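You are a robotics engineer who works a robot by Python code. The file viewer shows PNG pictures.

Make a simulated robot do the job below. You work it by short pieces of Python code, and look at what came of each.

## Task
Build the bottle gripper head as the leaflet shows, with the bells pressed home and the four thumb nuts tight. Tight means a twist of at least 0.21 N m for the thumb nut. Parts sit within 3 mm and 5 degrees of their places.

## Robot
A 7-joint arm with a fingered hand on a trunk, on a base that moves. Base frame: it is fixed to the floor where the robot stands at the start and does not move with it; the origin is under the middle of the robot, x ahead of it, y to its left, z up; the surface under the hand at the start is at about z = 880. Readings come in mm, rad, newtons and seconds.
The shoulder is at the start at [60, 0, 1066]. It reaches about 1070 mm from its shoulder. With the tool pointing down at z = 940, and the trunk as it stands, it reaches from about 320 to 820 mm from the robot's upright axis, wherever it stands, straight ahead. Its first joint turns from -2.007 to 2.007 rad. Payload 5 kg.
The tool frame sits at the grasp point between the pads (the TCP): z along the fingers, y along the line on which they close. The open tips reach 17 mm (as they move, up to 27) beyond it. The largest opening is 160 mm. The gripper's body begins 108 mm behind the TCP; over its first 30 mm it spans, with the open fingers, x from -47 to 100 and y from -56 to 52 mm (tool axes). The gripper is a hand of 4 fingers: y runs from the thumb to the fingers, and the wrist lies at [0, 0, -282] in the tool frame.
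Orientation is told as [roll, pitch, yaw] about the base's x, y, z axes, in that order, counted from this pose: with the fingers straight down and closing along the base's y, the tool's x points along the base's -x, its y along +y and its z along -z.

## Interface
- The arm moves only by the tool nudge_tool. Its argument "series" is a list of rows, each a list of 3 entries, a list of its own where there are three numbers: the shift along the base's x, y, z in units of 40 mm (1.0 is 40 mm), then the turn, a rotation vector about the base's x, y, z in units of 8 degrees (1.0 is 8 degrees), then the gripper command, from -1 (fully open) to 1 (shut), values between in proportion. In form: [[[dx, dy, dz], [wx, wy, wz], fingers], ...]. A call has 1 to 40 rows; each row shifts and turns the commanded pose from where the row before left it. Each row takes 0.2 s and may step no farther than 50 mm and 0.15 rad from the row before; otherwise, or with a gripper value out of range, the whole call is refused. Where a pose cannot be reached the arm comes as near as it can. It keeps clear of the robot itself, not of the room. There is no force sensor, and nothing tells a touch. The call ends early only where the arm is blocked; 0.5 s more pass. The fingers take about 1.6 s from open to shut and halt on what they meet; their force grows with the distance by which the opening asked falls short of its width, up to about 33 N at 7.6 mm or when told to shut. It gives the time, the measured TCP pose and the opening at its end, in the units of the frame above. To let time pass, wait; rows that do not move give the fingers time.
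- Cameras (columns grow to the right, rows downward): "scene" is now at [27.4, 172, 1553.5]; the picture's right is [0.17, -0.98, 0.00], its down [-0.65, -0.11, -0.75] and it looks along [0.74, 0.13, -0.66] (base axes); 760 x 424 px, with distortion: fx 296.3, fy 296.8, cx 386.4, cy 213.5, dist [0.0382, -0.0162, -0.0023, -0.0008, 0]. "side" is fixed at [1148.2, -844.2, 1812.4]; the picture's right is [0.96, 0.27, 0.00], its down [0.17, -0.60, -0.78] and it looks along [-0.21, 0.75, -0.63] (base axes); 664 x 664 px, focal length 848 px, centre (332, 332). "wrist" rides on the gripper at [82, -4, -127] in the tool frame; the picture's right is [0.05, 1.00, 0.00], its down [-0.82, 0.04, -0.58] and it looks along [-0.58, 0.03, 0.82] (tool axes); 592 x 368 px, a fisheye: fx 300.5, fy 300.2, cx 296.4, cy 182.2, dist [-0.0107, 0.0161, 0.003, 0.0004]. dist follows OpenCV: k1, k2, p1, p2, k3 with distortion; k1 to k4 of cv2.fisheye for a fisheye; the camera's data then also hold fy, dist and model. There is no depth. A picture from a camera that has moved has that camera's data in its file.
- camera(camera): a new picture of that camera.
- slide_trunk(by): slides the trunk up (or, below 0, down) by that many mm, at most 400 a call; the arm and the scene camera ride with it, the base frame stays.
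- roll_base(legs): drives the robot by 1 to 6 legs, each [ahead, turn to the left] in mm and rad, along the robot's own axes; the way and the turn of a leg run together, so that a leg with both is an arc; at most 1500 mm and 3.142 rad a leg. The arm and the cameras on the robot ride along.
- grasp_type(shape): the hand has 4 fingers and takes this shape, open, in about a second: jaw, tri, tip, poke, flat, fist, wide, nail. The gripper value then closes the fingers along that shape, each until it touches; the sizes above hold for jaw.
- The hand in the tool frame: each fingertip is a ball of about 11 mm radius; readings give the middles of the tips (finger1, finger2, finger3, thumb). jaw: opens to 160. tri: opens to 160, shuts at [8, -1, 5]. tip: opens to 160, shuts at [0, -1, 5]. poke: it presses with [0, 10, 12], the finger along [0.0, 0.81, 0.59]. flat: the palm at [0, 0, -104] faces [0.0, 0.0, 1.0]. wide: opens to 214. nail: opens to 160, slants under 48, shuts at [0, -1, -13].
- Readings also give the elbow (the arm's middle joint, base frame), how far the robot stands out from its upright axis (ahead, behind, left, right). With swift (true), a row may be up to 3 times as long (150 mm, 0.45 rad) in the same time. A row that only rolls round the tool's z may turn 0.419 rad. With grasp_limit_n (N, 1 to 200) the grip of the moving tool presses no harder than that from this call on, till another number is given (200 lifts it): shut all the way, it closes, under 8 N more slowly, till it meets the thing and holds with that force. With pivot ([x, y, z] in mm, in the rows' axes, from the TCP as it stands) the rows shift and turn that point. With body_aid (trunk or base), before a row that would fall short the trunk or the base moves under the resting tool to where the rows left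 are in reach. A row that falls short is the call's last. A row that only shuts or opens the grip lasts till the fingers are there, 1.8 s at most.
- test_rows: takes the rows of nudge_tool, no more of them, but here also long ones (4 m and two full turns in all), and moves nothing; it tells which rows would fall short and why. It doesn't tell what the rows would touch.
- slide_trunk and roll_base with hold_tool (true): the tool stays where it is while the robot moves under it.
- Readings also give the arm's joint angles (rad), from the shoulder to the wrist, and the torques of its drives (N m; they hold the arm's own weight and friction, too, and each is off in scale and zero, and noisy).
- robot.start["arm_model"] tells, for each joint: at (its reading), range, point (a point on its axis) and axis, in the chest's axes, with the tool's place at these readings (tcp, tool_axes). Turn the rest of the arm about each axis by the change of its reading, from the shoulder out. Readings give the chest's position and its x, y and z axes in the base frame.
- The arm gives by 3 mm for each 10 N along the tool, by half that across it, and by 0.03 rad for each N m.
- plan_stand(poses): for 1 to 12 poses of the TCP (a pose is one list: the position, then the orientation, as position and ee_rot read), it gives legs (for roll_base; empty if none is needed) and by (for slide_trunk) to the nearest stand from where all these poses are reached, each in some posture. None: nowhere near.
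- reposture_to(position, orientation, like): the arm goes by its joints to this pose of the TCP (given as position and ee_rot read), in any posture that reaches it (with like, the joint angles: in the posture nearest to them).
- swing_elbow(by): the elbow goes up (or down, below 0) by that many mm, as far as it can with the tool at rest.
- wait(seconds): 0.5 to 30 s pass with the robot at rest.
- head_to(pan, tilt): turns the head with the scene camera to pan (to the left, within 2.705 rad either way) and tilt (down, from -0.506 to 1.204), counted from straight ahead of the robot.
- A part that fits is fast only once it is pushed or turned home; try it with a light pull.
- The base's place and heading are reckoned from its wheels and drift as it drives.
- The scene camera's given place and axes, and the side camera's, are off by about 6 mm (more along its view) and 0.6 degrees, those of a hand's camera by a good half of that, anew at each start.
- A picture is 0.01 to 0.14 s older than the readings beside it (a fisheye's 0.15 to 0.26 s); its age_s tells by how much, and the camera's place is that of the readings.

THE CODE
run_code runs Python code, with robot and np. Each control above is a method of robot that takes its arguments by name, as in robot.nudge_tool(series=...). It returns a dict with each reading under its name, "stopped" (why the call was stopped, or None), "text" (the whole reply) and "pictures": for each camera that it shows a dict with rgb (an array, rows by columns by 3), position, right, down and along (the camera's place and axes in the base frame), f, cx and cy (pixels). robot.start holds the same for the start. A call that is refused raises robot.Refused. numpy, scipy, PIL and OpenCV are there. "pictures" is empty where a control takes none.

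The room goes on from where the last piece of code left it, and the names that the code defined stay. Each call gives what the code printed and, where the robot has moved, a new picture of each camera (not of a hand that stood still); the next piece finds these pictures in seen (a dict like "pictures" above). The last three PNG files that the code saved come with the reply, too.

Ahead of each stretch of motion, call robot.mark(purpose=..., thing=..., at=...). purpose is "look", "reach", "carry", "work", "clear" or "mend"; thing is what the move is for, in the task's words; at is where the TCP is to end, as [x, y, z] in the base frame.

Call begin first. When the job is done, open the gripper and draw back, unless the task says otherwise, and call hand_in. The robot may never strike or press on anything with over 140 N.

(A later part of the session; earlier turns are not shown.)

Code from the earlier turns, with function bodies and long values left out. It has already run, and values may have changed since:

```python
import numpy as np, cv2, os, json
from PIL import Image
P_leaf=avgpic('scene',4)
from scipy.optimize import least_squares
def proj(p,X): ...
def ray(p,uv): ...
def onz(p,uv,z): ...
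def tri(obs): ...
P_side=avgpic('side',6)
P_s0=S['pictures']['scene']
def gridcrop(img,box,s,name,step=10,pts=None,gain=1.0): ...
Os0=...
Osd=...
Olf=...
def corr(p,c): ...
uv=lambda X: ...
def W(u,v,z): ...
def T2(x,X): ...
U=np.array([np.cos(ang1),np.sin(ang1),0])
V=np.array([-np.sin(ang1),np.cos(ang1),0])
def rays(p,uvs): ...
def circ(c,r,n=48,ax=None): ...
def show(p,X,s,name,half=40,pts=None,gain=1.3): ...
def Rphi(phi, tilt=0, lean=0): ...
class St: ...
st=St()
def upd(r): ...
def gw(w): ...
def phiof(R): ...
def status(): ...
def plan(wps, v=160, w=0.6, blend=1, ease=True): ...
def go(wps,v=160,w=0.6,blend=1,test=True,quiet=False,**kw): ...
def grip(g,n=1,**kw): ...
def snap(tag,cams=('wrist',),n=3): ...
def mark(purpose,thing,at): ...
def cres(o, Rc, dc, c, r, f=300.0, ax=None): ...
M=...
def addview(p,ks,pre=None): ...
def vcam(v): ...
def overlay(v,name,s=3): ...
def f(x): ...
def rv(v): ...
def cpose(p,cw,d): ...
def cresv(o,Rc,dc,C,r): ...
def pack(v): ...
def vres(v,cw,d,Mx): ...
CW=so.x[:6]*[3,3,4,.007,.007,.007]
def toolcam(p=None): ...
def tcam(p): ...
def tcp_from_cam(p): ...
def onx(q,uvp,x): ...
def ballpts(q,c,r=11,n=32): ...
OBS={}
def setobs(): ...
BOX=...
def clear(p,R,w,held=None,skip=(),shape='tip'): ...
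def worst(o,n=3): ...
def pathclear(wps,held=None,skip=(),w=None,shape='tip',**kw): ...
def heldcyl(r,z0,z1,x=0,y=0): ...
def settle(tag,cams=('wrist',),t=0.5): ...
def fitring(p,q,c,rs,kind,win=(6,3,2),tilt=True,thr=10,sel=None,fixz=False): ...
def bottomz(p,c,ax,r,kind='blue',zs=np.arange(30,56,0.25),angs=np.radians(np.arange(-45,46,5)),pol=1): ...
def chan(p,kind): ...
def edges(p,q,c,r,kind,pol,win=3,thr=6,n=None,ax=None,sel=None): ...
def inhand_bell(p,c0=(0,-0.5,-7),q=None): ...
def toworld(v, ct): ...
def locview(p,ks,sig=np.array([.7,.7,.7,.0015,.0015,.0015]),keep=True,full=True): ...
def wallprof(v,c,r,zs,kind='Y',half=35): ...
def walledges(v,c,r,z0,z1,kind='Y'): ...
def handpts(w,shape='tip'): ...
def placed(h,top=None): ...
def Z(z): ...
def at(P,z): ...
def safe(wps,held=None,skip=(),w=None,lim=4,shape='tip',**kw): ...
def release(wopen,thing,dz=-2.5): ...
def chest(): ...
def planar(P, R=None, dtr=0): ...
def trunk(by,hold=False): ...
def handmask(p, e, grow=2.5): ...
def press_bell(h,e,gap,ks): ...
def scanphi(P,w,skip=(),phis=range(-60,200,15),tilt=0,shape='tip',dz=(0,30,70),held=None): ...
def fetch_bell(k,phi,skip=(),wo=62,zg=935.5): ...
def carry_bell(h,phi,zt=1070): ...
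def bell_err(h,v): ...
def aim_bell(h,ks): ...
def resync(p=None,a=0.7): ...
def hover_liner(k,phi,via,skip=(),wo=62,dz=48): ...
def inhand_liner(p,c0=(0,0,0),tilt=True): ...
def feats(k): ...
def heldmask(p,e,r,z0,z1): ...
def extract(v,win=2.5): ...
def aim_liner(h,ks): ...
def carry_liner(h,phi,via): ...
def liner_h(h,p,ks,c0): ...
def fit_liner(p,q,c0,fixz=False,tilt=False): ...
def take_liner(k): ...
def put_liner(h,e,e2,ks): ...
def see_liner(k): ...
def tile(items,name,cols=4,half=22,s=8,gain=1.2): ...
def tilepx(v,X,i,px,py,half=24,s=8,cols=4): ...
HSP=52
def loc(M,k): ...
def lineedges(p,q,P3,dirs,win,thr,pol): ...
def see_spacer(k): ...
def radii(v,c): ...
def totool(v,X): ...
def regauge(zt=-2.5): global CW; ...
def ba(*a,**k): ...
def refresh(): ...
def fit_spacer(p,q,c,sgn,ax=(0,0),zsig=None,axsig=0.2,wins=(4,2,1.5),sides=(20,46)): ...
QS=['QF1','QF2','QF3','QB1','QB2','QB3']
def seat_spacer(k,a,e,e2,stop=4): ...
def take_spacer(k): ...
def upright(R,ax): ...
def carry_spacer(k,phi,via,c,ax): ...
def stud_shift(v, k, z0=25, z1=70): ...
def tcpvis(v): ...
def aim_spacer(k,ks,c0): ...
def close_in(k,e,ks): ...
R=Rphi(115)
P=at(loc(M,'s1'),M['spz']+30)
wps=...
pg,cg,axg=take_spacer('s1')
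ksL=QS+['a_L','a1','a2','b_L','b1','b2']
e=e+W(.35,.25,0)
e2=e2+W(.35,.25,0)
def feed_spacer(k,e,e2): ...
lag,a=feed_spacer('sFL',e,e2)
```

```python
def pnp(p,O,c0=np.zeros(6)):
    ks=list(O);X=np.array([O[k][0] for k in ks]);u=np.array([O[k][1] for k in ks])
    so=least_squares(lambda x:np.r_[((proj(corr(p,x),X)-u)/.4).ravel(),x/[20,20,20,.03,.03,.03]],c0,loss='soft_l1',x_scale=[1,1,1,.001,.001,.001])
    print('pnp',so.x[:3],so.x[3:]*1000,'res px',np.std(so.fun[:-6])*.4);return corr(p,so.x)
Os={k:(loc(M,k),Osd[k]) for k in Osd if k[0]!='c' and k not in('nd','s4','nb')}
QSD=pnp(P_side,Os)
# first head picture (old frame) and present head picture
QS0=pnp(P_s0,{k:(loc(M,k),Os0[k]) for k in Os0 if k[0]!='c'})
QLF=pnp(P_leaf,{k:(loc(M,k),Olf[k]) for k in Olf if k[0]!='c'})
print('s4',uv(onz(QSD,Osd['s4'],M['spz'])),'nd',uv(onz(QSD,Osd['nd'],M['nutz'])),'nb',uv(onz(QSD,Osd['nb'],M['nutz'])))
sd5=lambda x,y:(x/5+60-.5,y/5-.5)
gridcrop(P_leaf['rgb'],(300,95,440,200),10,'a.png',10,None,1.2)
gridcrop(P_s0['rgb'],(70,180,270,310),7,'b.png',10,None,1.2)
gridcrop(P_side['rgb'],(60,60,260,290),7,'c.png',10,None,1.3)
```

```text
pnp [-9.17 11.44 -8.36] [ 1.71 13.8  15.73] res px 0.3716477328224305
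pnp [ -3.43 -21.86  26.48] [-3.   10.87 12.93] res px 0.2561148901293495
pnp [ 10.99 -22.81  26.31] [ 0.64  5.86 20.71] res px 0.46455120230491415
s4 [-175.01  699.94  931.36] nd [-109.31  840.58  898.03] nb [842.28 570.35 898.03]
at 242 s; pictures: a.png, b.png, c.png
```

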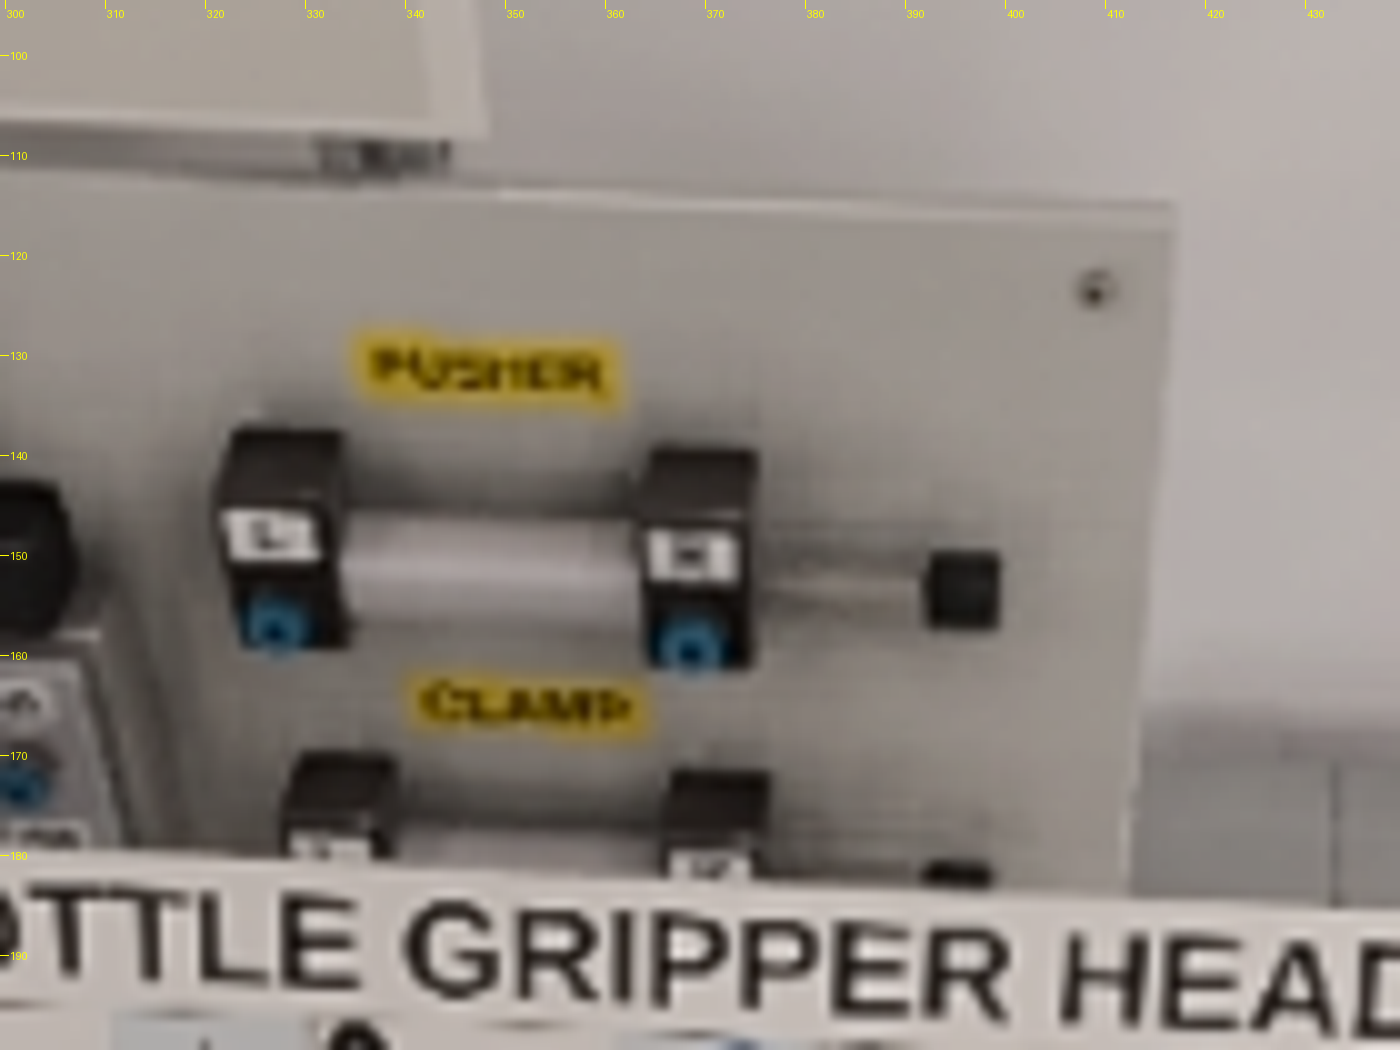

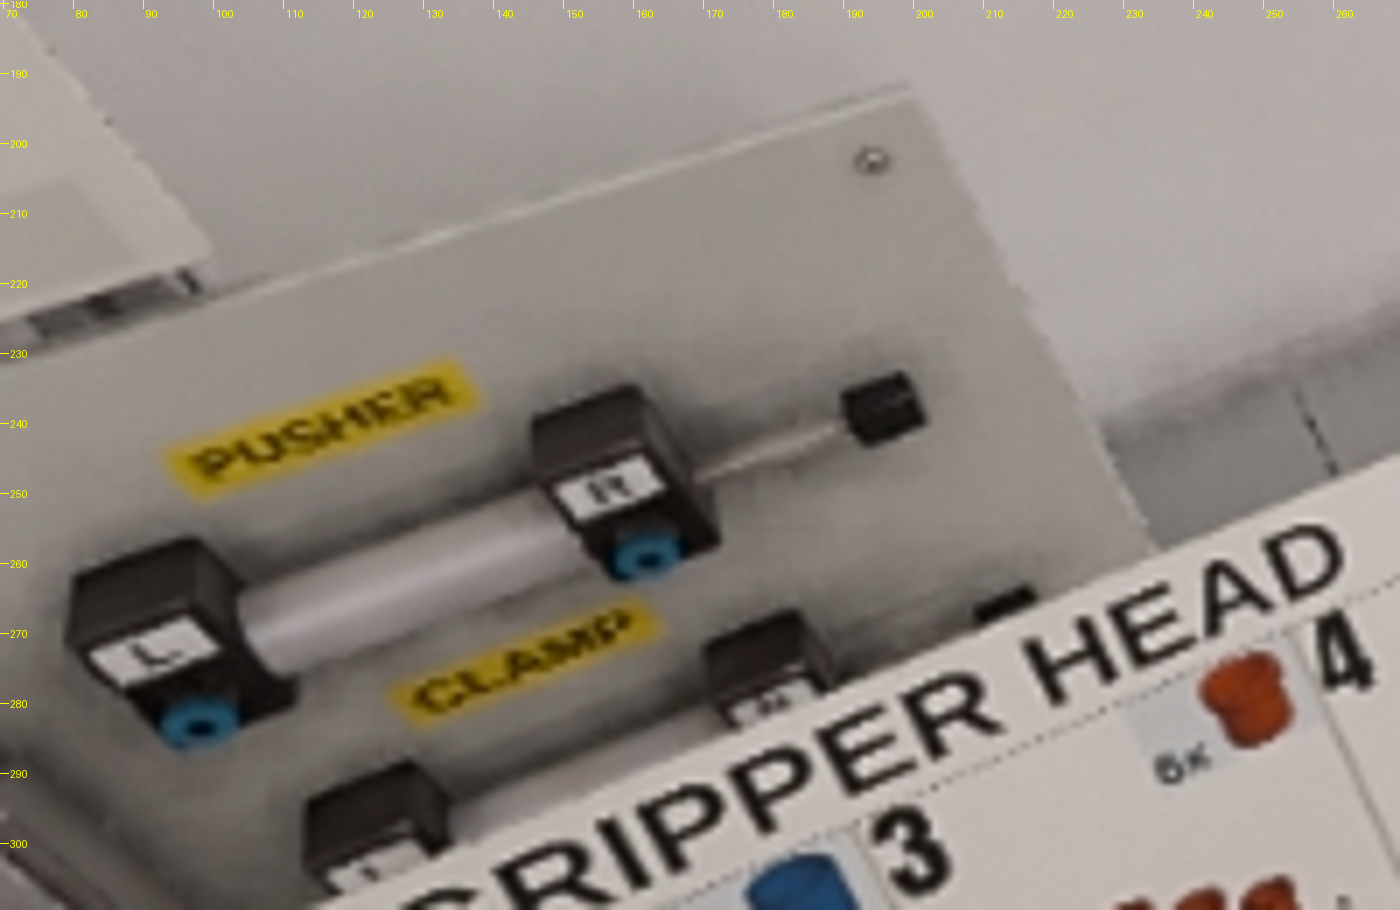

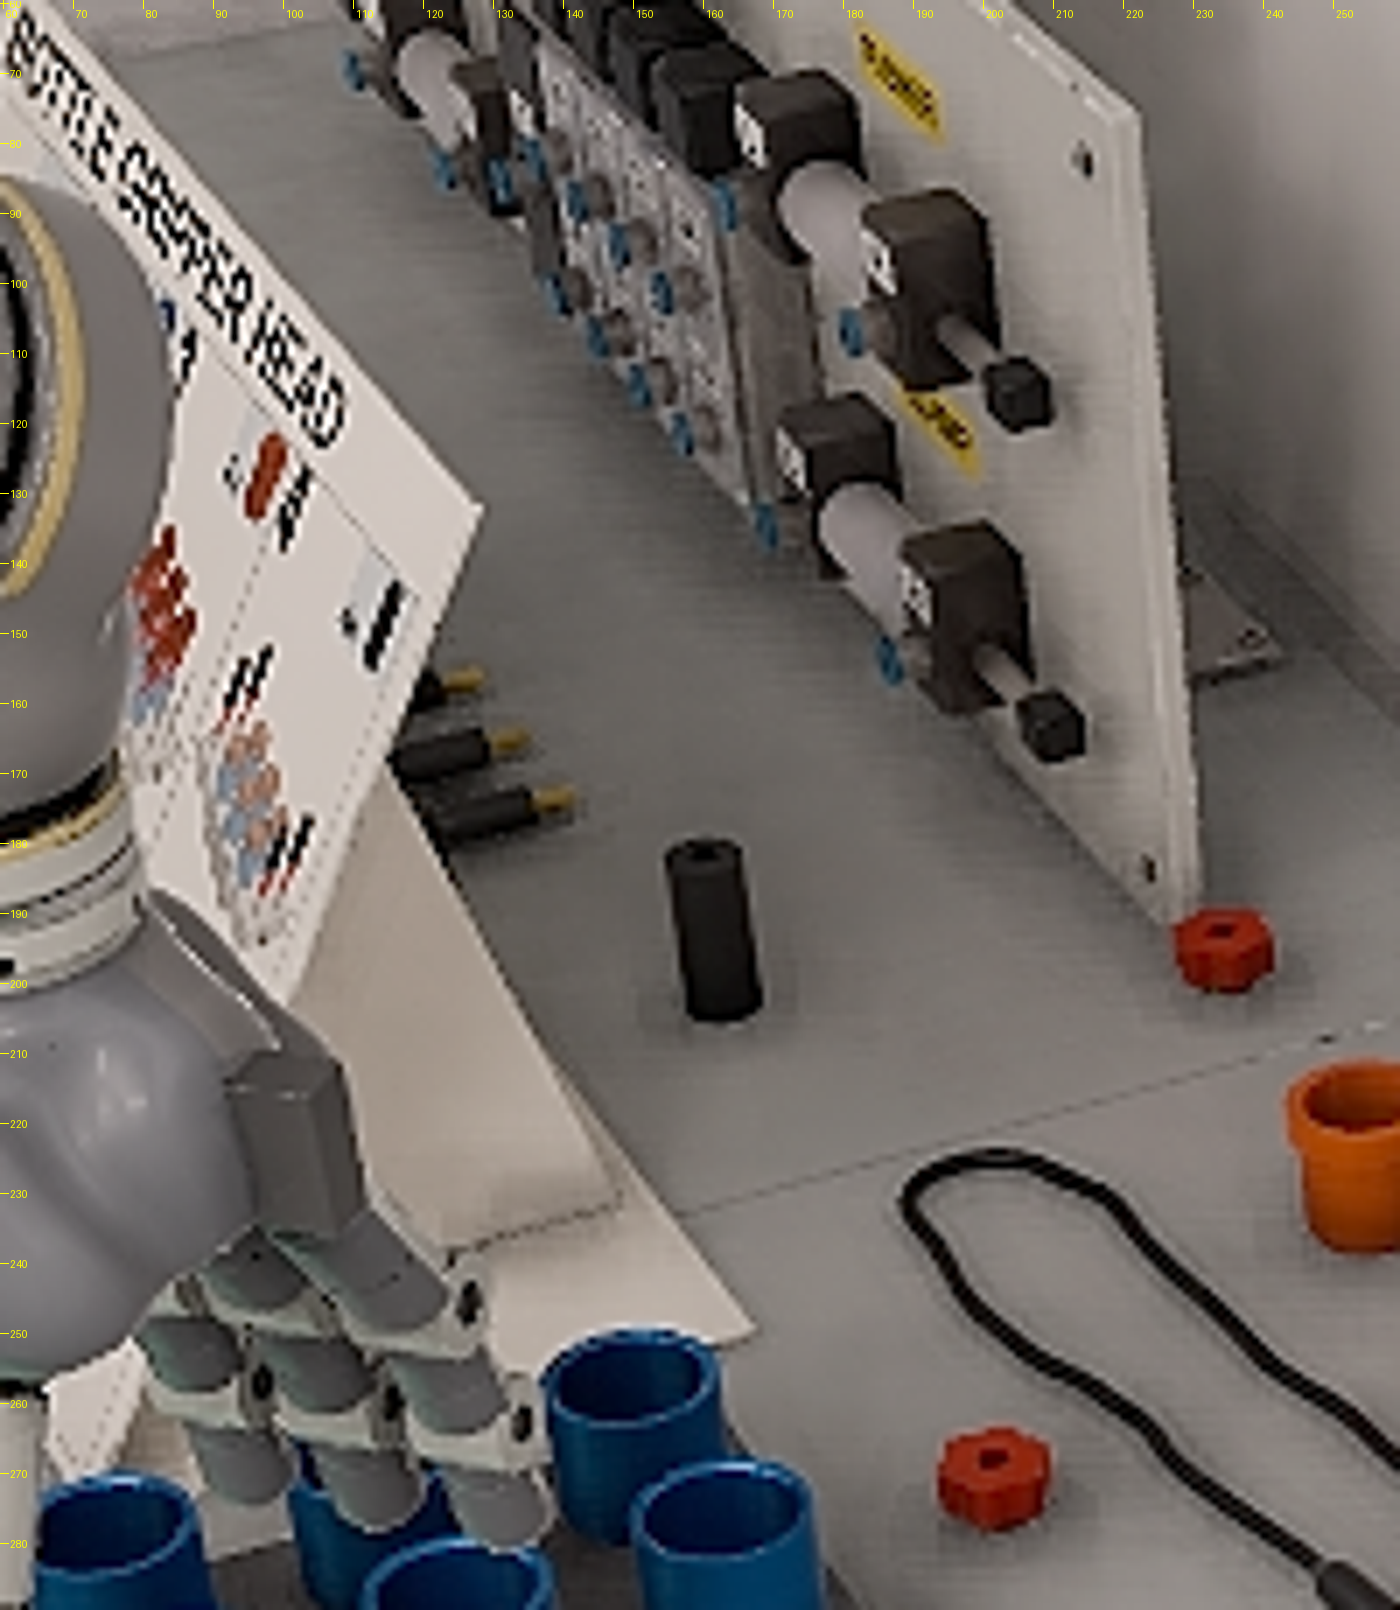

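```python
fl=lambda x,y:(x/10+300-.5,y/10+95-.5);f0=lambda x,y:(x/7+70-.5,y/7+180-.5);fs=lambda x,y:(x/7+60-.5,y/7+60-.5)
for nm,a,b,c in [('screw',(1094,290),(871,160),(1086,162)),('panel corner front',(1176,230),(914,97),(1120,120)),('rod tip',(962,590),(885,408),(1019,393)),('fitting R',(691,651),(647,558),(850,332)),('fitting L',(276,630),(201,727),(725,207)),('block top front right',(753,513),(657,447),(905,228))]:
    X,e_=tri([(QLF,fl(*a)),(QS0,f0(*b)),(QSD,fs(*c))]);print(nm,uv(X),e_)
X,e_=tri([(QLF,(492.8,188.2)),(QS0,(305,230.2)),(QSD,fs(484,507))]);print('leaflet TR',uv(X),e_)
X,e_=tri([(QLF,(275.5,178.7)),(QS0,(7,354.5)),(QSD,(63,57))]);print('leaflet TL',uv(X),e_)
print('leaflet BR',uv(tri([(QLF,(473.5,321)),(QS0,(353,354))])[0]))
print('stand corner',uv(onz(QSD,fs(755,1328),882)),'prop foot',uv(onz(QSD,fs(622,1195),883)),'panel foot',uv(onz(QSD,fs(1180,940),880)),uv(onz(QSD,fs(985,740),880)))
def onu(q,px,u): d=ray(q,px);return q['position']+d*(u-q['position']@U)/(d@U)
print('prop edge',uv(onu(QSD,fs(385,762),-85)),'lower rod',uv(onu(QSD,fs(1050,727),-182)),'lower fitting',uv(onu(QSD,fs(888,660),-253)))
for nm,o in [('cab FL',[(QS0,(406,68.5)),(QSD,(403,108)),(QLF,(728,43))]),('cab FR',[(QS0,(479,53)),(QSD,(535,198))])]: print(nm,uv(tri(o)[0]))
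```

```text
screw [-149.96  834.61 1132.45] [1.0, 0.7, 1.2]
panel corner front [-131.33  837.92 1148.6 ] [0.9, 1.1, 1.1]
rod tip [-180.2   817.95 1052.86] [1.3, 0.6, 0.8]
fitting R [-249.97  790.88 1051.13] [1.3, 1.0, 0.6]
fitting L [-358.99  791.   1051.54] [1.9, 1.3, 0.8]
block top front right [-233.96  804.83 1083.91] [1.8, 4.5, 2.9]
leaflet TR [  12.68  601.38 1145.64] [0.6, 0.8, 0.2]
leaflet TL [-406.03  599.3  1146.53] [1.9, 1.5, 2.7]
leaflet BR [  9.98 445.99 896.65]
stand corner [  6.76 641.57 882.  ] prop foot [-78.46 632.31 883.  ] panel foot [-141.14  837.83  880.  ] [-295.87  835.25  880.  ]
prop edge [ -85.    587.95 1032.75] lower rod [-182.    817.04  940.9 ] lower fitting [-253.    791.02  939.04]
cab FL [ 467.01  876.7  1304.12]
cab FR [ 754.64  877.3  1301.98]
at 242 s; pictures: none, as the robot has not moved
```

```python
BOX['panel']=(-900,-131,835,850,880,1150);BOX['cyl']=(-420,-232,802,840,905,1090);BOX['fit1']=(-258,-242,788,810,1043,1059);BOX['fit2']=(-260,-244,788,810,931,947)
BOX['rod1']=(-240,-170,806,830,1041,1065);BOX['rod2']=(-240,-171,805,829,929,953);BOX['cabinet']=(464,757,875,1000,1300,1800)
_clear=clear
def clear(p,R,w,held=None,skip=(),shape='tip'):
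    out=_clear(p,R,w,held,tuple(skip)+('prop',),shape)
    H=handpts(w,shape);H=H if held is None else np.vstack([H,held]);X=H[:,:3]@R.T+p;rr=H[:,3]
    X=np.c_[X@U,X@V,X[:,2]];a=np.array([633,882.]);b=np.array([568,1095.]);t=np.clip(((X[:,1:]-a)@(b-a))/((b-a)@(b-a)),0,1);dv=np.linalg.norm(X[:,1:]-a-t[:,None]*(b-a),axis=1);du=np.maximum(np.maximum(X[:,0]+75,-350-X[:,0]),0)
    out['prop']=(np.hypot(du,dv)-rr).min()
    # forearm, elbow up
    c,A=chest();sh=c+A@[60,0,0];wr=p-282*R[:,2];d=wr-sh;L=np.linalg.norm(d);h=np.sqrt(max(392**2-L*L/4,0));n=Z(1)-d*d[2]/L**2;n/=np.linalg.norm(n);el=sh+d/2+n*h
    X=np.vstack([el+(wr-el)*t for t in np.linspace(0,1,25)]);X=np.c_[X@U,X@V,X[:,2]]
    a=np.array([446,892.]);b=np.array([602,1146.]);t=np.clip(((X[:,1:]-a)@(b-a))/((b-a)@(b-a)),0,1);dv=np.linalg.norm(X[:,1:]-a-t[:,None]*(b-a),axis=1)
    out['forearm-leaflet']=(np.hypot(np.maximum(X[:,0]-13,0),dv)-58).min();return out
M['s4u'],M['s4v']=-174.5,699.5;M['ndu'],M['ndv']=-110,840.5;OBS['s4']=(-174.5,699.5,12,880,931.5);OBS['nd']=(-110,840.5,17,880,898)
for ph in (44,48,52):
    for tl in (0,4,8): print(ph,tl,[worst(clear(W(-174.5,699.5,z),Rphi(ph,tl),40,None,['s4','table']),3) for z in (928,962)],round(planar(W(-174.5,699.5,962),Rphi(ph,tl))[2]))
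print(st.r['elbow'],uv(np.array(st.r['elbow'])))
```

```text
44 0 [[('fit1', 5.3), ('cyl', 19.0), ('rod1', 23.0)], [('cyl', 19.3), ('fit1', 22.7), ('panel', 26.3)]] 760
44 4 [[('fit1', 14.1), ('cyl', 25.8), ('panel', 27.3)], [('cyl', 27.0), ('panel', 27.3), ('fit1', 32.3)]] 740
44 8 [[('fit1', 24.0), ('forearm-leaflet', 27.7), ('leaflet', 28.2)], [('leaflet', 27.7), ('panel', 28.4), ('cyl', 35.6)]] 721
48 0 [[('fit1', 9.7), ('panel', 18.1), ('cyl', 23.6)], [('panel', 18.1), ('cyl', 23.9), ('fit1', 25.6)]] 760
48 4 [[('fit1', 17.2), ('panel', 19.1), ('rod2', 27.6)], [('panel', 19.1), ('rod2', 30.0), ('cyl', 31.0)]] 740
48 8 [[('panel', 20.2), ('prop', 25.8), ('fit1', 26.3)], [('panel', 20.2), ('leaflet', 28.7), ('rod2', 30.4)]] 721
52 0 [[('panel', 10.9), ('fit1', 14.5), ('rod2', 19.8)], [('panel', 10.9), ('rod2', 23.0), ('rod1', 25.0)]] 760
52 4 [[('panel', 11.7), ('fit1', 21.1), ('rod2', 21.2)], [('panel', 11.7), ('rod2', 23.2), ('rod1', 28.2)]] 740
52 8 [[('panel', 12.7), ('rod2', 22.4), ('prop', 23.4)], [('panel', 12.7), ('rod2', 23.6), ('leaflet', 29.7)]] 721
[369.0, -141.2, 1532.9] [ 356.25  170.84 1532.9 ]
at 242 s; pictures: none, as the robot has not moved
```

```python
R=Rphi(45,7);G=at(loc(M,'s4'),M['spz']-8.5)-R@[0,-.5,5];P=G+Z(36);mark('reach','spacer',G)
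wps=[(at(st.cp,1030),None,None,120),(W(290,520,1048),None,gw(40)),(W(200,660,1030),Rphi(70,3),None),(W(60,705,990),R,None),(W(-120,702,972),R,None,170),(P,R,None,80)]
safe(wps,skip=['s4','spsFL','sFL'],lim=10);go(wps,v=220)
p=see_spacer('s4');print('elbow',uv(np.array(st.r['elbow'])),'wrist',uv(st.p-282*st.R[:,2]))
Image.fromarray(p['rgb']).resize((1184,736),Image.BICUBIC).save('a.png')
```

```text
clearance [('bellF1', 19.5), ('sBL', 22.0), ('panel', 26.6)]
tcp [-172.83  699.27  964.6 ] phi 44.9 err [ 0.89 -0.16  0.78] rerr(mrad) [ 1.  1. -1.] w 38.5 q [-0.721, 0.941, 0.208, 0.99, -0.557, 1.302, 1.33] stop None
resync [ 0.79 -0.05  0.57]
model [-174.5   699.5   931.36]
spacer [-172.45  698.24  931.3 ] tilt [0.05 0.17] res 0.16 [20, 28, 18, 20]
elbow [ 150.83  432.85 1338.4 ] wrist [-148.28  674.62 1244.33]
at 248 s; pictures: scene, wrist, side, b.png, a.png
```

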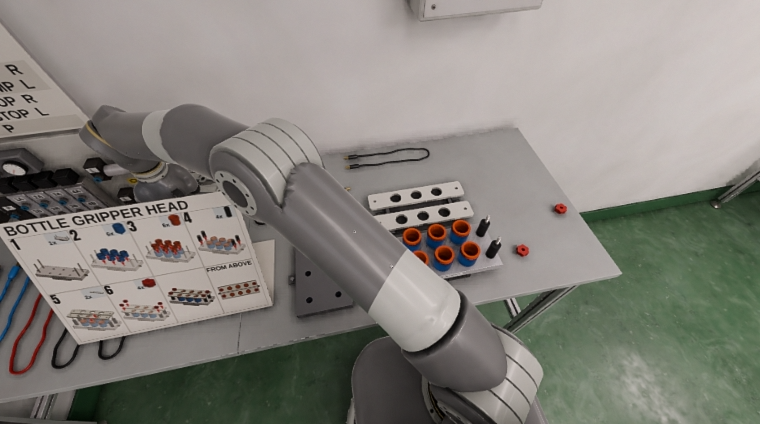

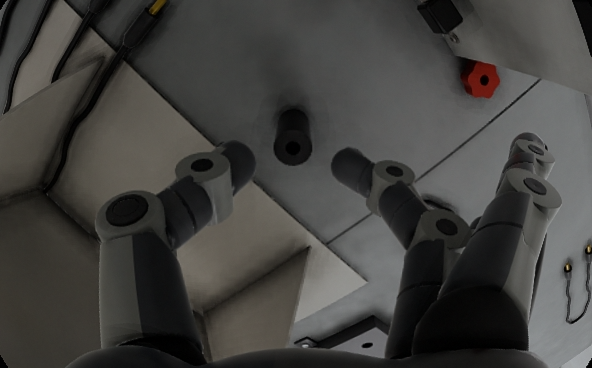

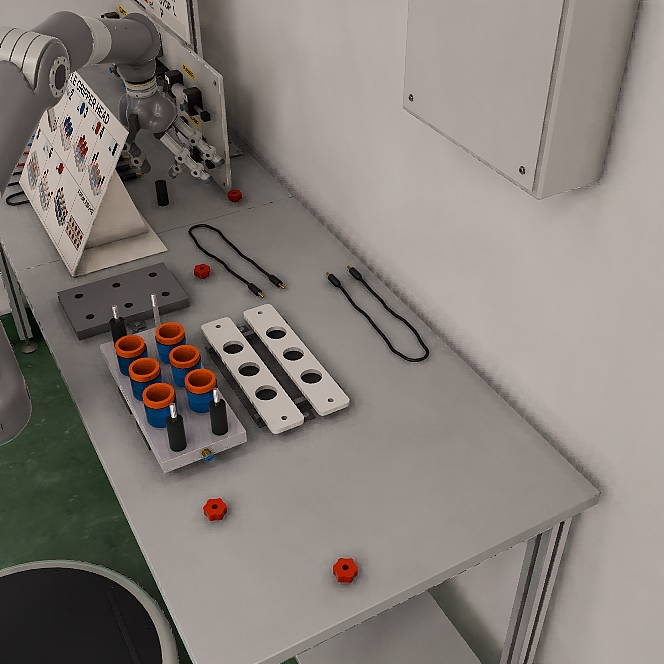

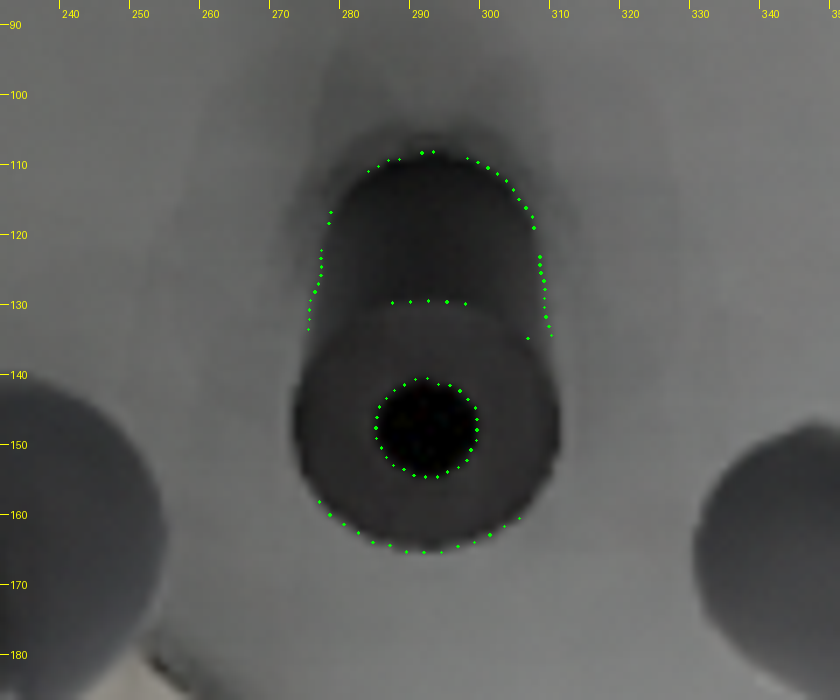

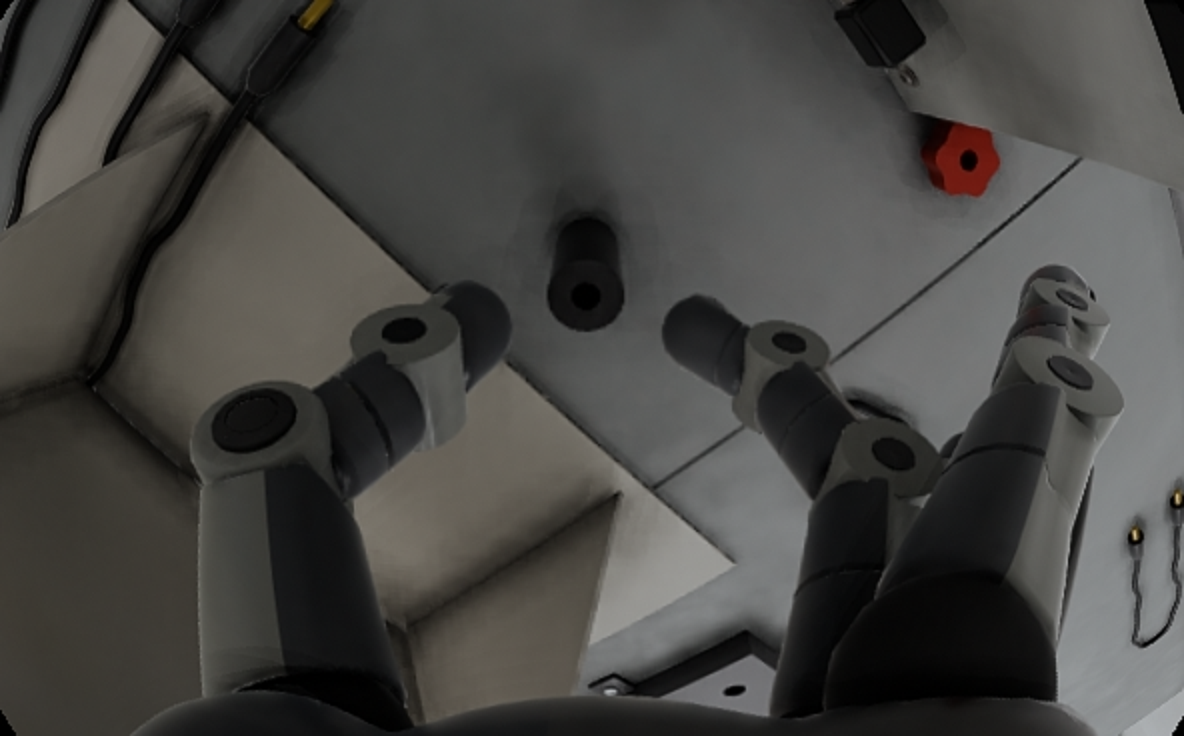

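```python
Pn=p;qn=corr(p,CW);print('nd',uv(onz(qn,(968/2-.5,160/2-.5),M['nutz'])),'panel foot',uv(onz(qn,(918/2-.5,113/2-.5),879.5)))
M['ndu'],M['ndv']=uv(onz(qn,(968/2-.5,160/2-.5),M['nutz']))[:2]
G=at(loc(M,'s4'),M['spz']-8.5)-R@[0,-.5,5]
go([(G+Z(22),None,gw(38),100),(G,None,None,70)],quiet=True)
r=grip(gw(12),grasp_limit_n=14);del OBS['s4'];assert 17<r['grip_width']<25
pg=settle('grips4');tp,Rt=tcp_from_cam(pg);c0=Rt.T@(loc(M,'s4')-tp);a0=Rt.T@[0,0,-1.];print(c0,a0)
cg,axg,E=fit_spacer(pg,tcam(pg),c0,1,ax=a0[:2]/a0[2],zsig=1.5,axsig=1)
assert np.abs(axg-a0[:2]/a0[2]).max()<.06
def aim_spacer(k,ks,c0):
    p=settle('hoverS'+k);p['held']=(18,-3,50);v=locview(p,ks);overlay(v,'a.png',2)
    st.cp=st.cp+.25*(tcpvis(v)-st.cp);tr=tcpvis(v)-st.cp
    c,ax,E=fit_spacer(p,tcam(p),c0,1,ax=axg,zsig=.7,axsig=1);a=np.r_[ax,1];a/=np.linalg.norm(a);top=toworld(v,c);bot=toworld(v,c+HSP*a)
    T=loc(M,k)+stud_shift(v,k,32,72);e=T-bot;e2=T-top;print('error bottom',uv(e),'top',uv(e2)[:2],'tracking',uv(tr))
    gridcrop(p['rgb'],(235,70,355,200),7,'c.png',10,np.vstack([E,proj(vcam(v),np.vstack([circ(T,3.2,12),circ(T-Z(22),4,12),circ(T-Z(82),3.7,12)]))]),1.5)
    st.tr=tr;return e,e2
carry_spacer('sBL',52,[(W(-140,702,962),None,None,150),(W(60,705,1000),None,None),(W(250,590,1075),None,None),(W(300,528,1078),None,None)],cg,axg)
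e,e2=aim_spacer('sBL',ksL+['a3','b3'],cg)
```

```text
nd [-109.57  838.84  898.03] panel foot [-130.23  837.26  879.5 ]
tcp [-171.94  697.88  928.5 ] phi 45.1 err [-0.27 -0.29  0.68] rerr(mrad) [1. 1. 1.] w 20.6 q [-0.721, 0.974, 0.206, 1.023, -0.538, 1.22, 1.365] stop None
tips [[30.1, 113.5, -4.4], [-0.3, 19.0, 5.7], [-30.1, 111.3, -3.0], [-0.7, -22.6, 4.4]]
[ 0.49 -1.02 -4.24] [-0.12 -0.    0.99]
spacer [-0.65 -0.87 -3.51] tilt [-6.87  0.65] res 0.18 [18, 28, 13, 18]
clearance [('sBL', 4.9), ('fit1', 25.3), ('leaflet', 28.3)]
tcp [ 310.    520.93 1060.7 ] phi 52.1 err [ 1.53 -0.28 -1.32] rerr(mrad) [-1.  2.  1.] w 20.4 q [-0.005, -0.168, 0.101, 2.339, -0.138, 1.052, 0.398] stop None
view hoverSsBL [0.82 0.31 0.32] [ 0.1   1.06 -0.42] res 0.21 ['QF1', 'QF1', 'QF2', 'QF2', 'QF3', 'QF3', 'QB1', 'QB1', 'QB2', 'QB2', 'QB3', 'QB3', 'a_L', 'a1', 'a2', 'b_L', 'b1', 'b2', 'a3']
spacer [-0.44 -0.63 -3.79] tilt [-7.04  0.36] res 0.12 [25, 28, 25, 16]
stud edges [-4.12  3.62]
error bottom [-0.94 -1.16 -5.25] top [-1.01 -1.57] tracking [ 0.85  1.1  -0.42]
at 255 s; pictures: scene, wrist, side, a.png, c.png
```

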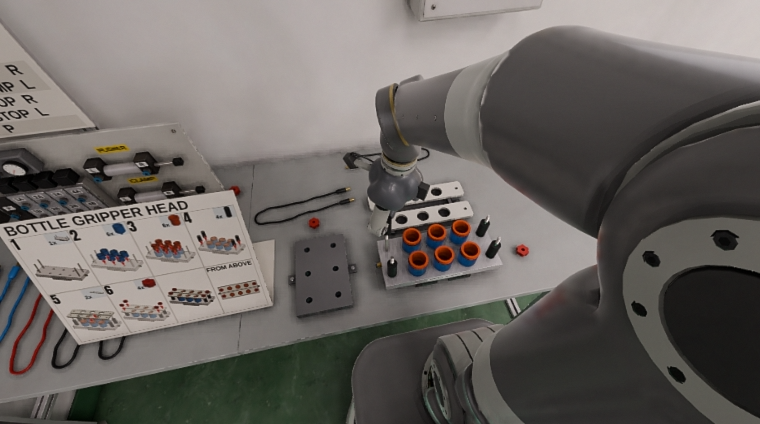

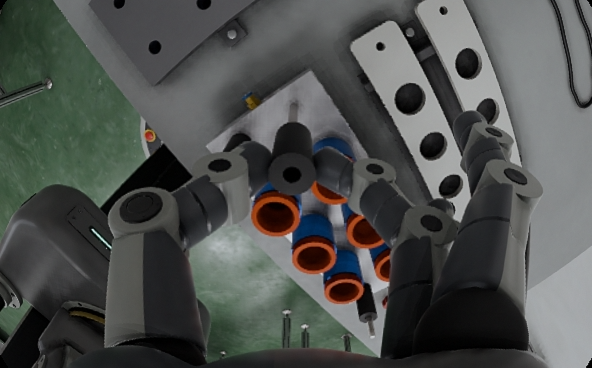

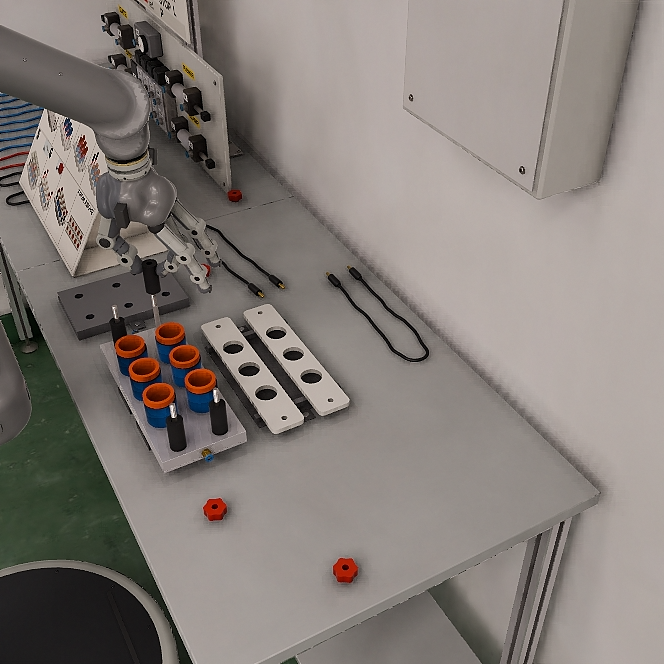

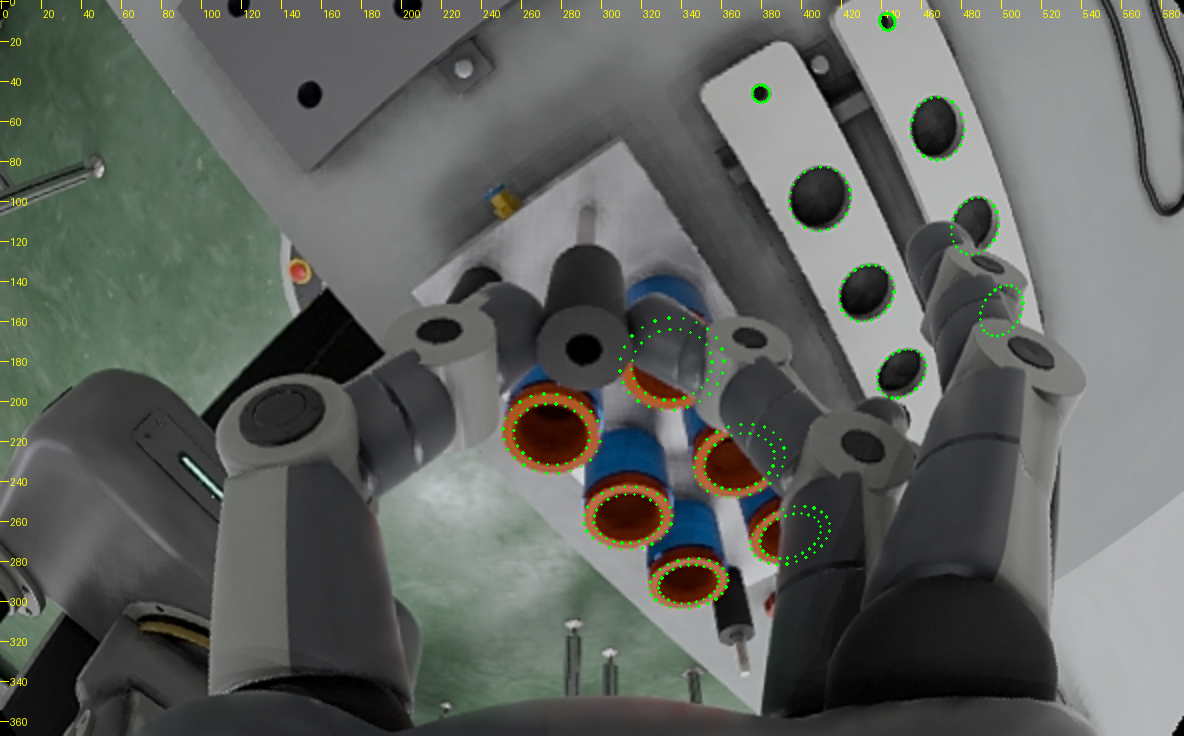

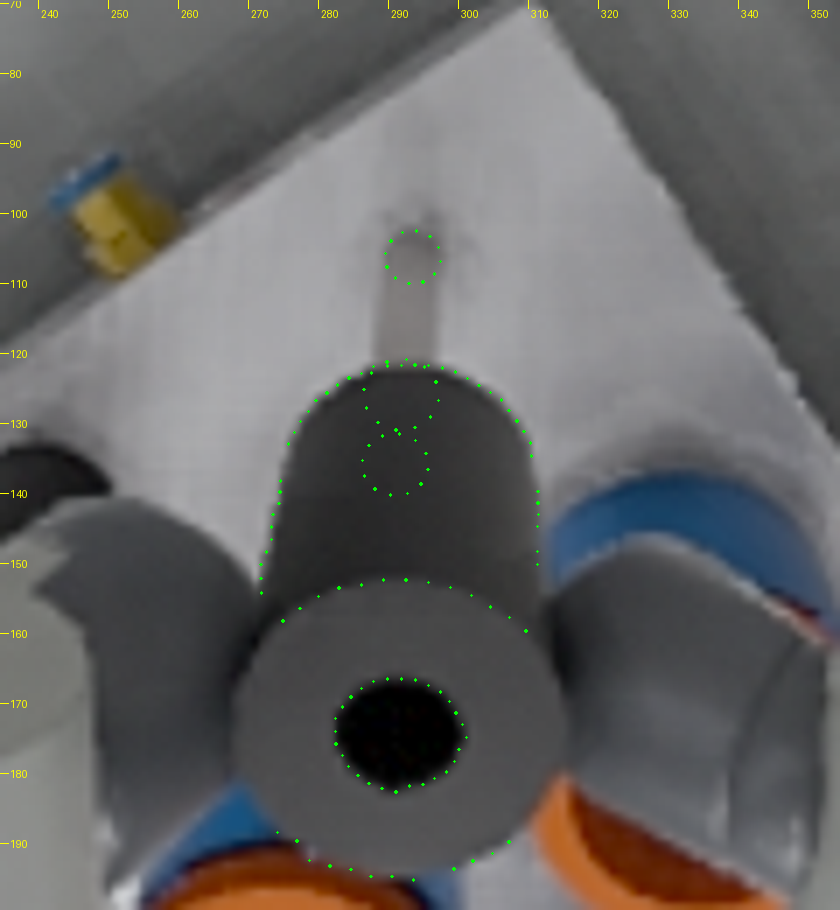

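```python
e,e2=close_in('sBL',e,ksL+['a3','b3']) or (e,e2)
def feed_spacer(k,e,e2):
    a=st.cp+[e[0],e[1],0];z0=e[2]
    go([(a+Z(min(z0+2,-.5)),None,None,6),(a+Z(z0-6),None,None,15)])
    lag=st.p[2]-st.cp[2]
    p=snap('feed'+k,n=1);c,ax,E=fit_spacer(p,tcam(p),cg,1,ax=axg,zsig=3,axsig=1);print('lag',lag,'slip',c[2]-cg[2])
    return lag+cg[2]-c[2],a+Z(z0)
lag,a=feed_spacer('sBL',e,e2)
assert lag<3.2
print(worst(clear(at(a,a[2]-77),st.cR,36,None,['sBL','plate'])))
seat_spacer('sBL',a,e,e2,stop=5)
```

```text
view hoverSsBL [ 0.17 -0.2  -0.4 ] [-0.18  0.88 -1.32] res 0.22 ['QF1', 'QF1', 'QF2', 'QF2', 'QF3', 'QF3', 'QB1', 'QB1', 'QB2', 'QB2', 'QB3', 'a_L', 'a1', 'a2', 'b_L', 'b1', 'b2', 'a3']
spacer [-0.49 -0.17 -3.8 ] tilt [-7.04 -0.57] res 0.15 [26, 28, 25, 17]
stud edges [-4.48  3.29]
error bottom [ 0.67  0.23 -3.44] top [ 0.06 -0.85] tracking [0.02 0.52 0.01]
tcp [ 308.85  521.47 1051.3 ] phi 52.0 err [-0.24 -0.12  1.11] rerr(mrad) [-2.  2. -0.] w 20.8 q [-0.009, -0.152, 0.108, 2.356, -0.126, 1.014, 0.417] stop None
spacer [-0.3  -0.16 -4.06] tilt [-7.09 -0.57] res 0.14 [22, 28, 25, 16]
lag 1.1067187191765697 slip -0.5534125504624834
[('bellB1', 16.5), ('sFL', 18.0), ('spsFL', 19.6)]
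tcp [307.84 519.53 981.2 ] phi 52.0 err [-0.88 -1.41  2.01] rerr(mrad) [ 0. -0. -1.] w 21.1 q [-0.012, -0.021, 0.112, 2.445, -0.037, 0.75, 0.466] stop None
open 36.0
view relSsBL [0.87 0.88 0.45] [-3.69  1.51 -2.26] res 0.24 ['QF1', 'QF1', 'QF2', 'QF2', 'QF3', 'QF3', 'QB1', 'QB1', 'QB2', 'QB2', 'a1', 'a2', 'a_L']
spacer top over plate 51.0 offset [-0.09 -0.42] 0.16785142968090622 44
at 262 s; pictures: scene, wrist, side, a.png, c.png
```

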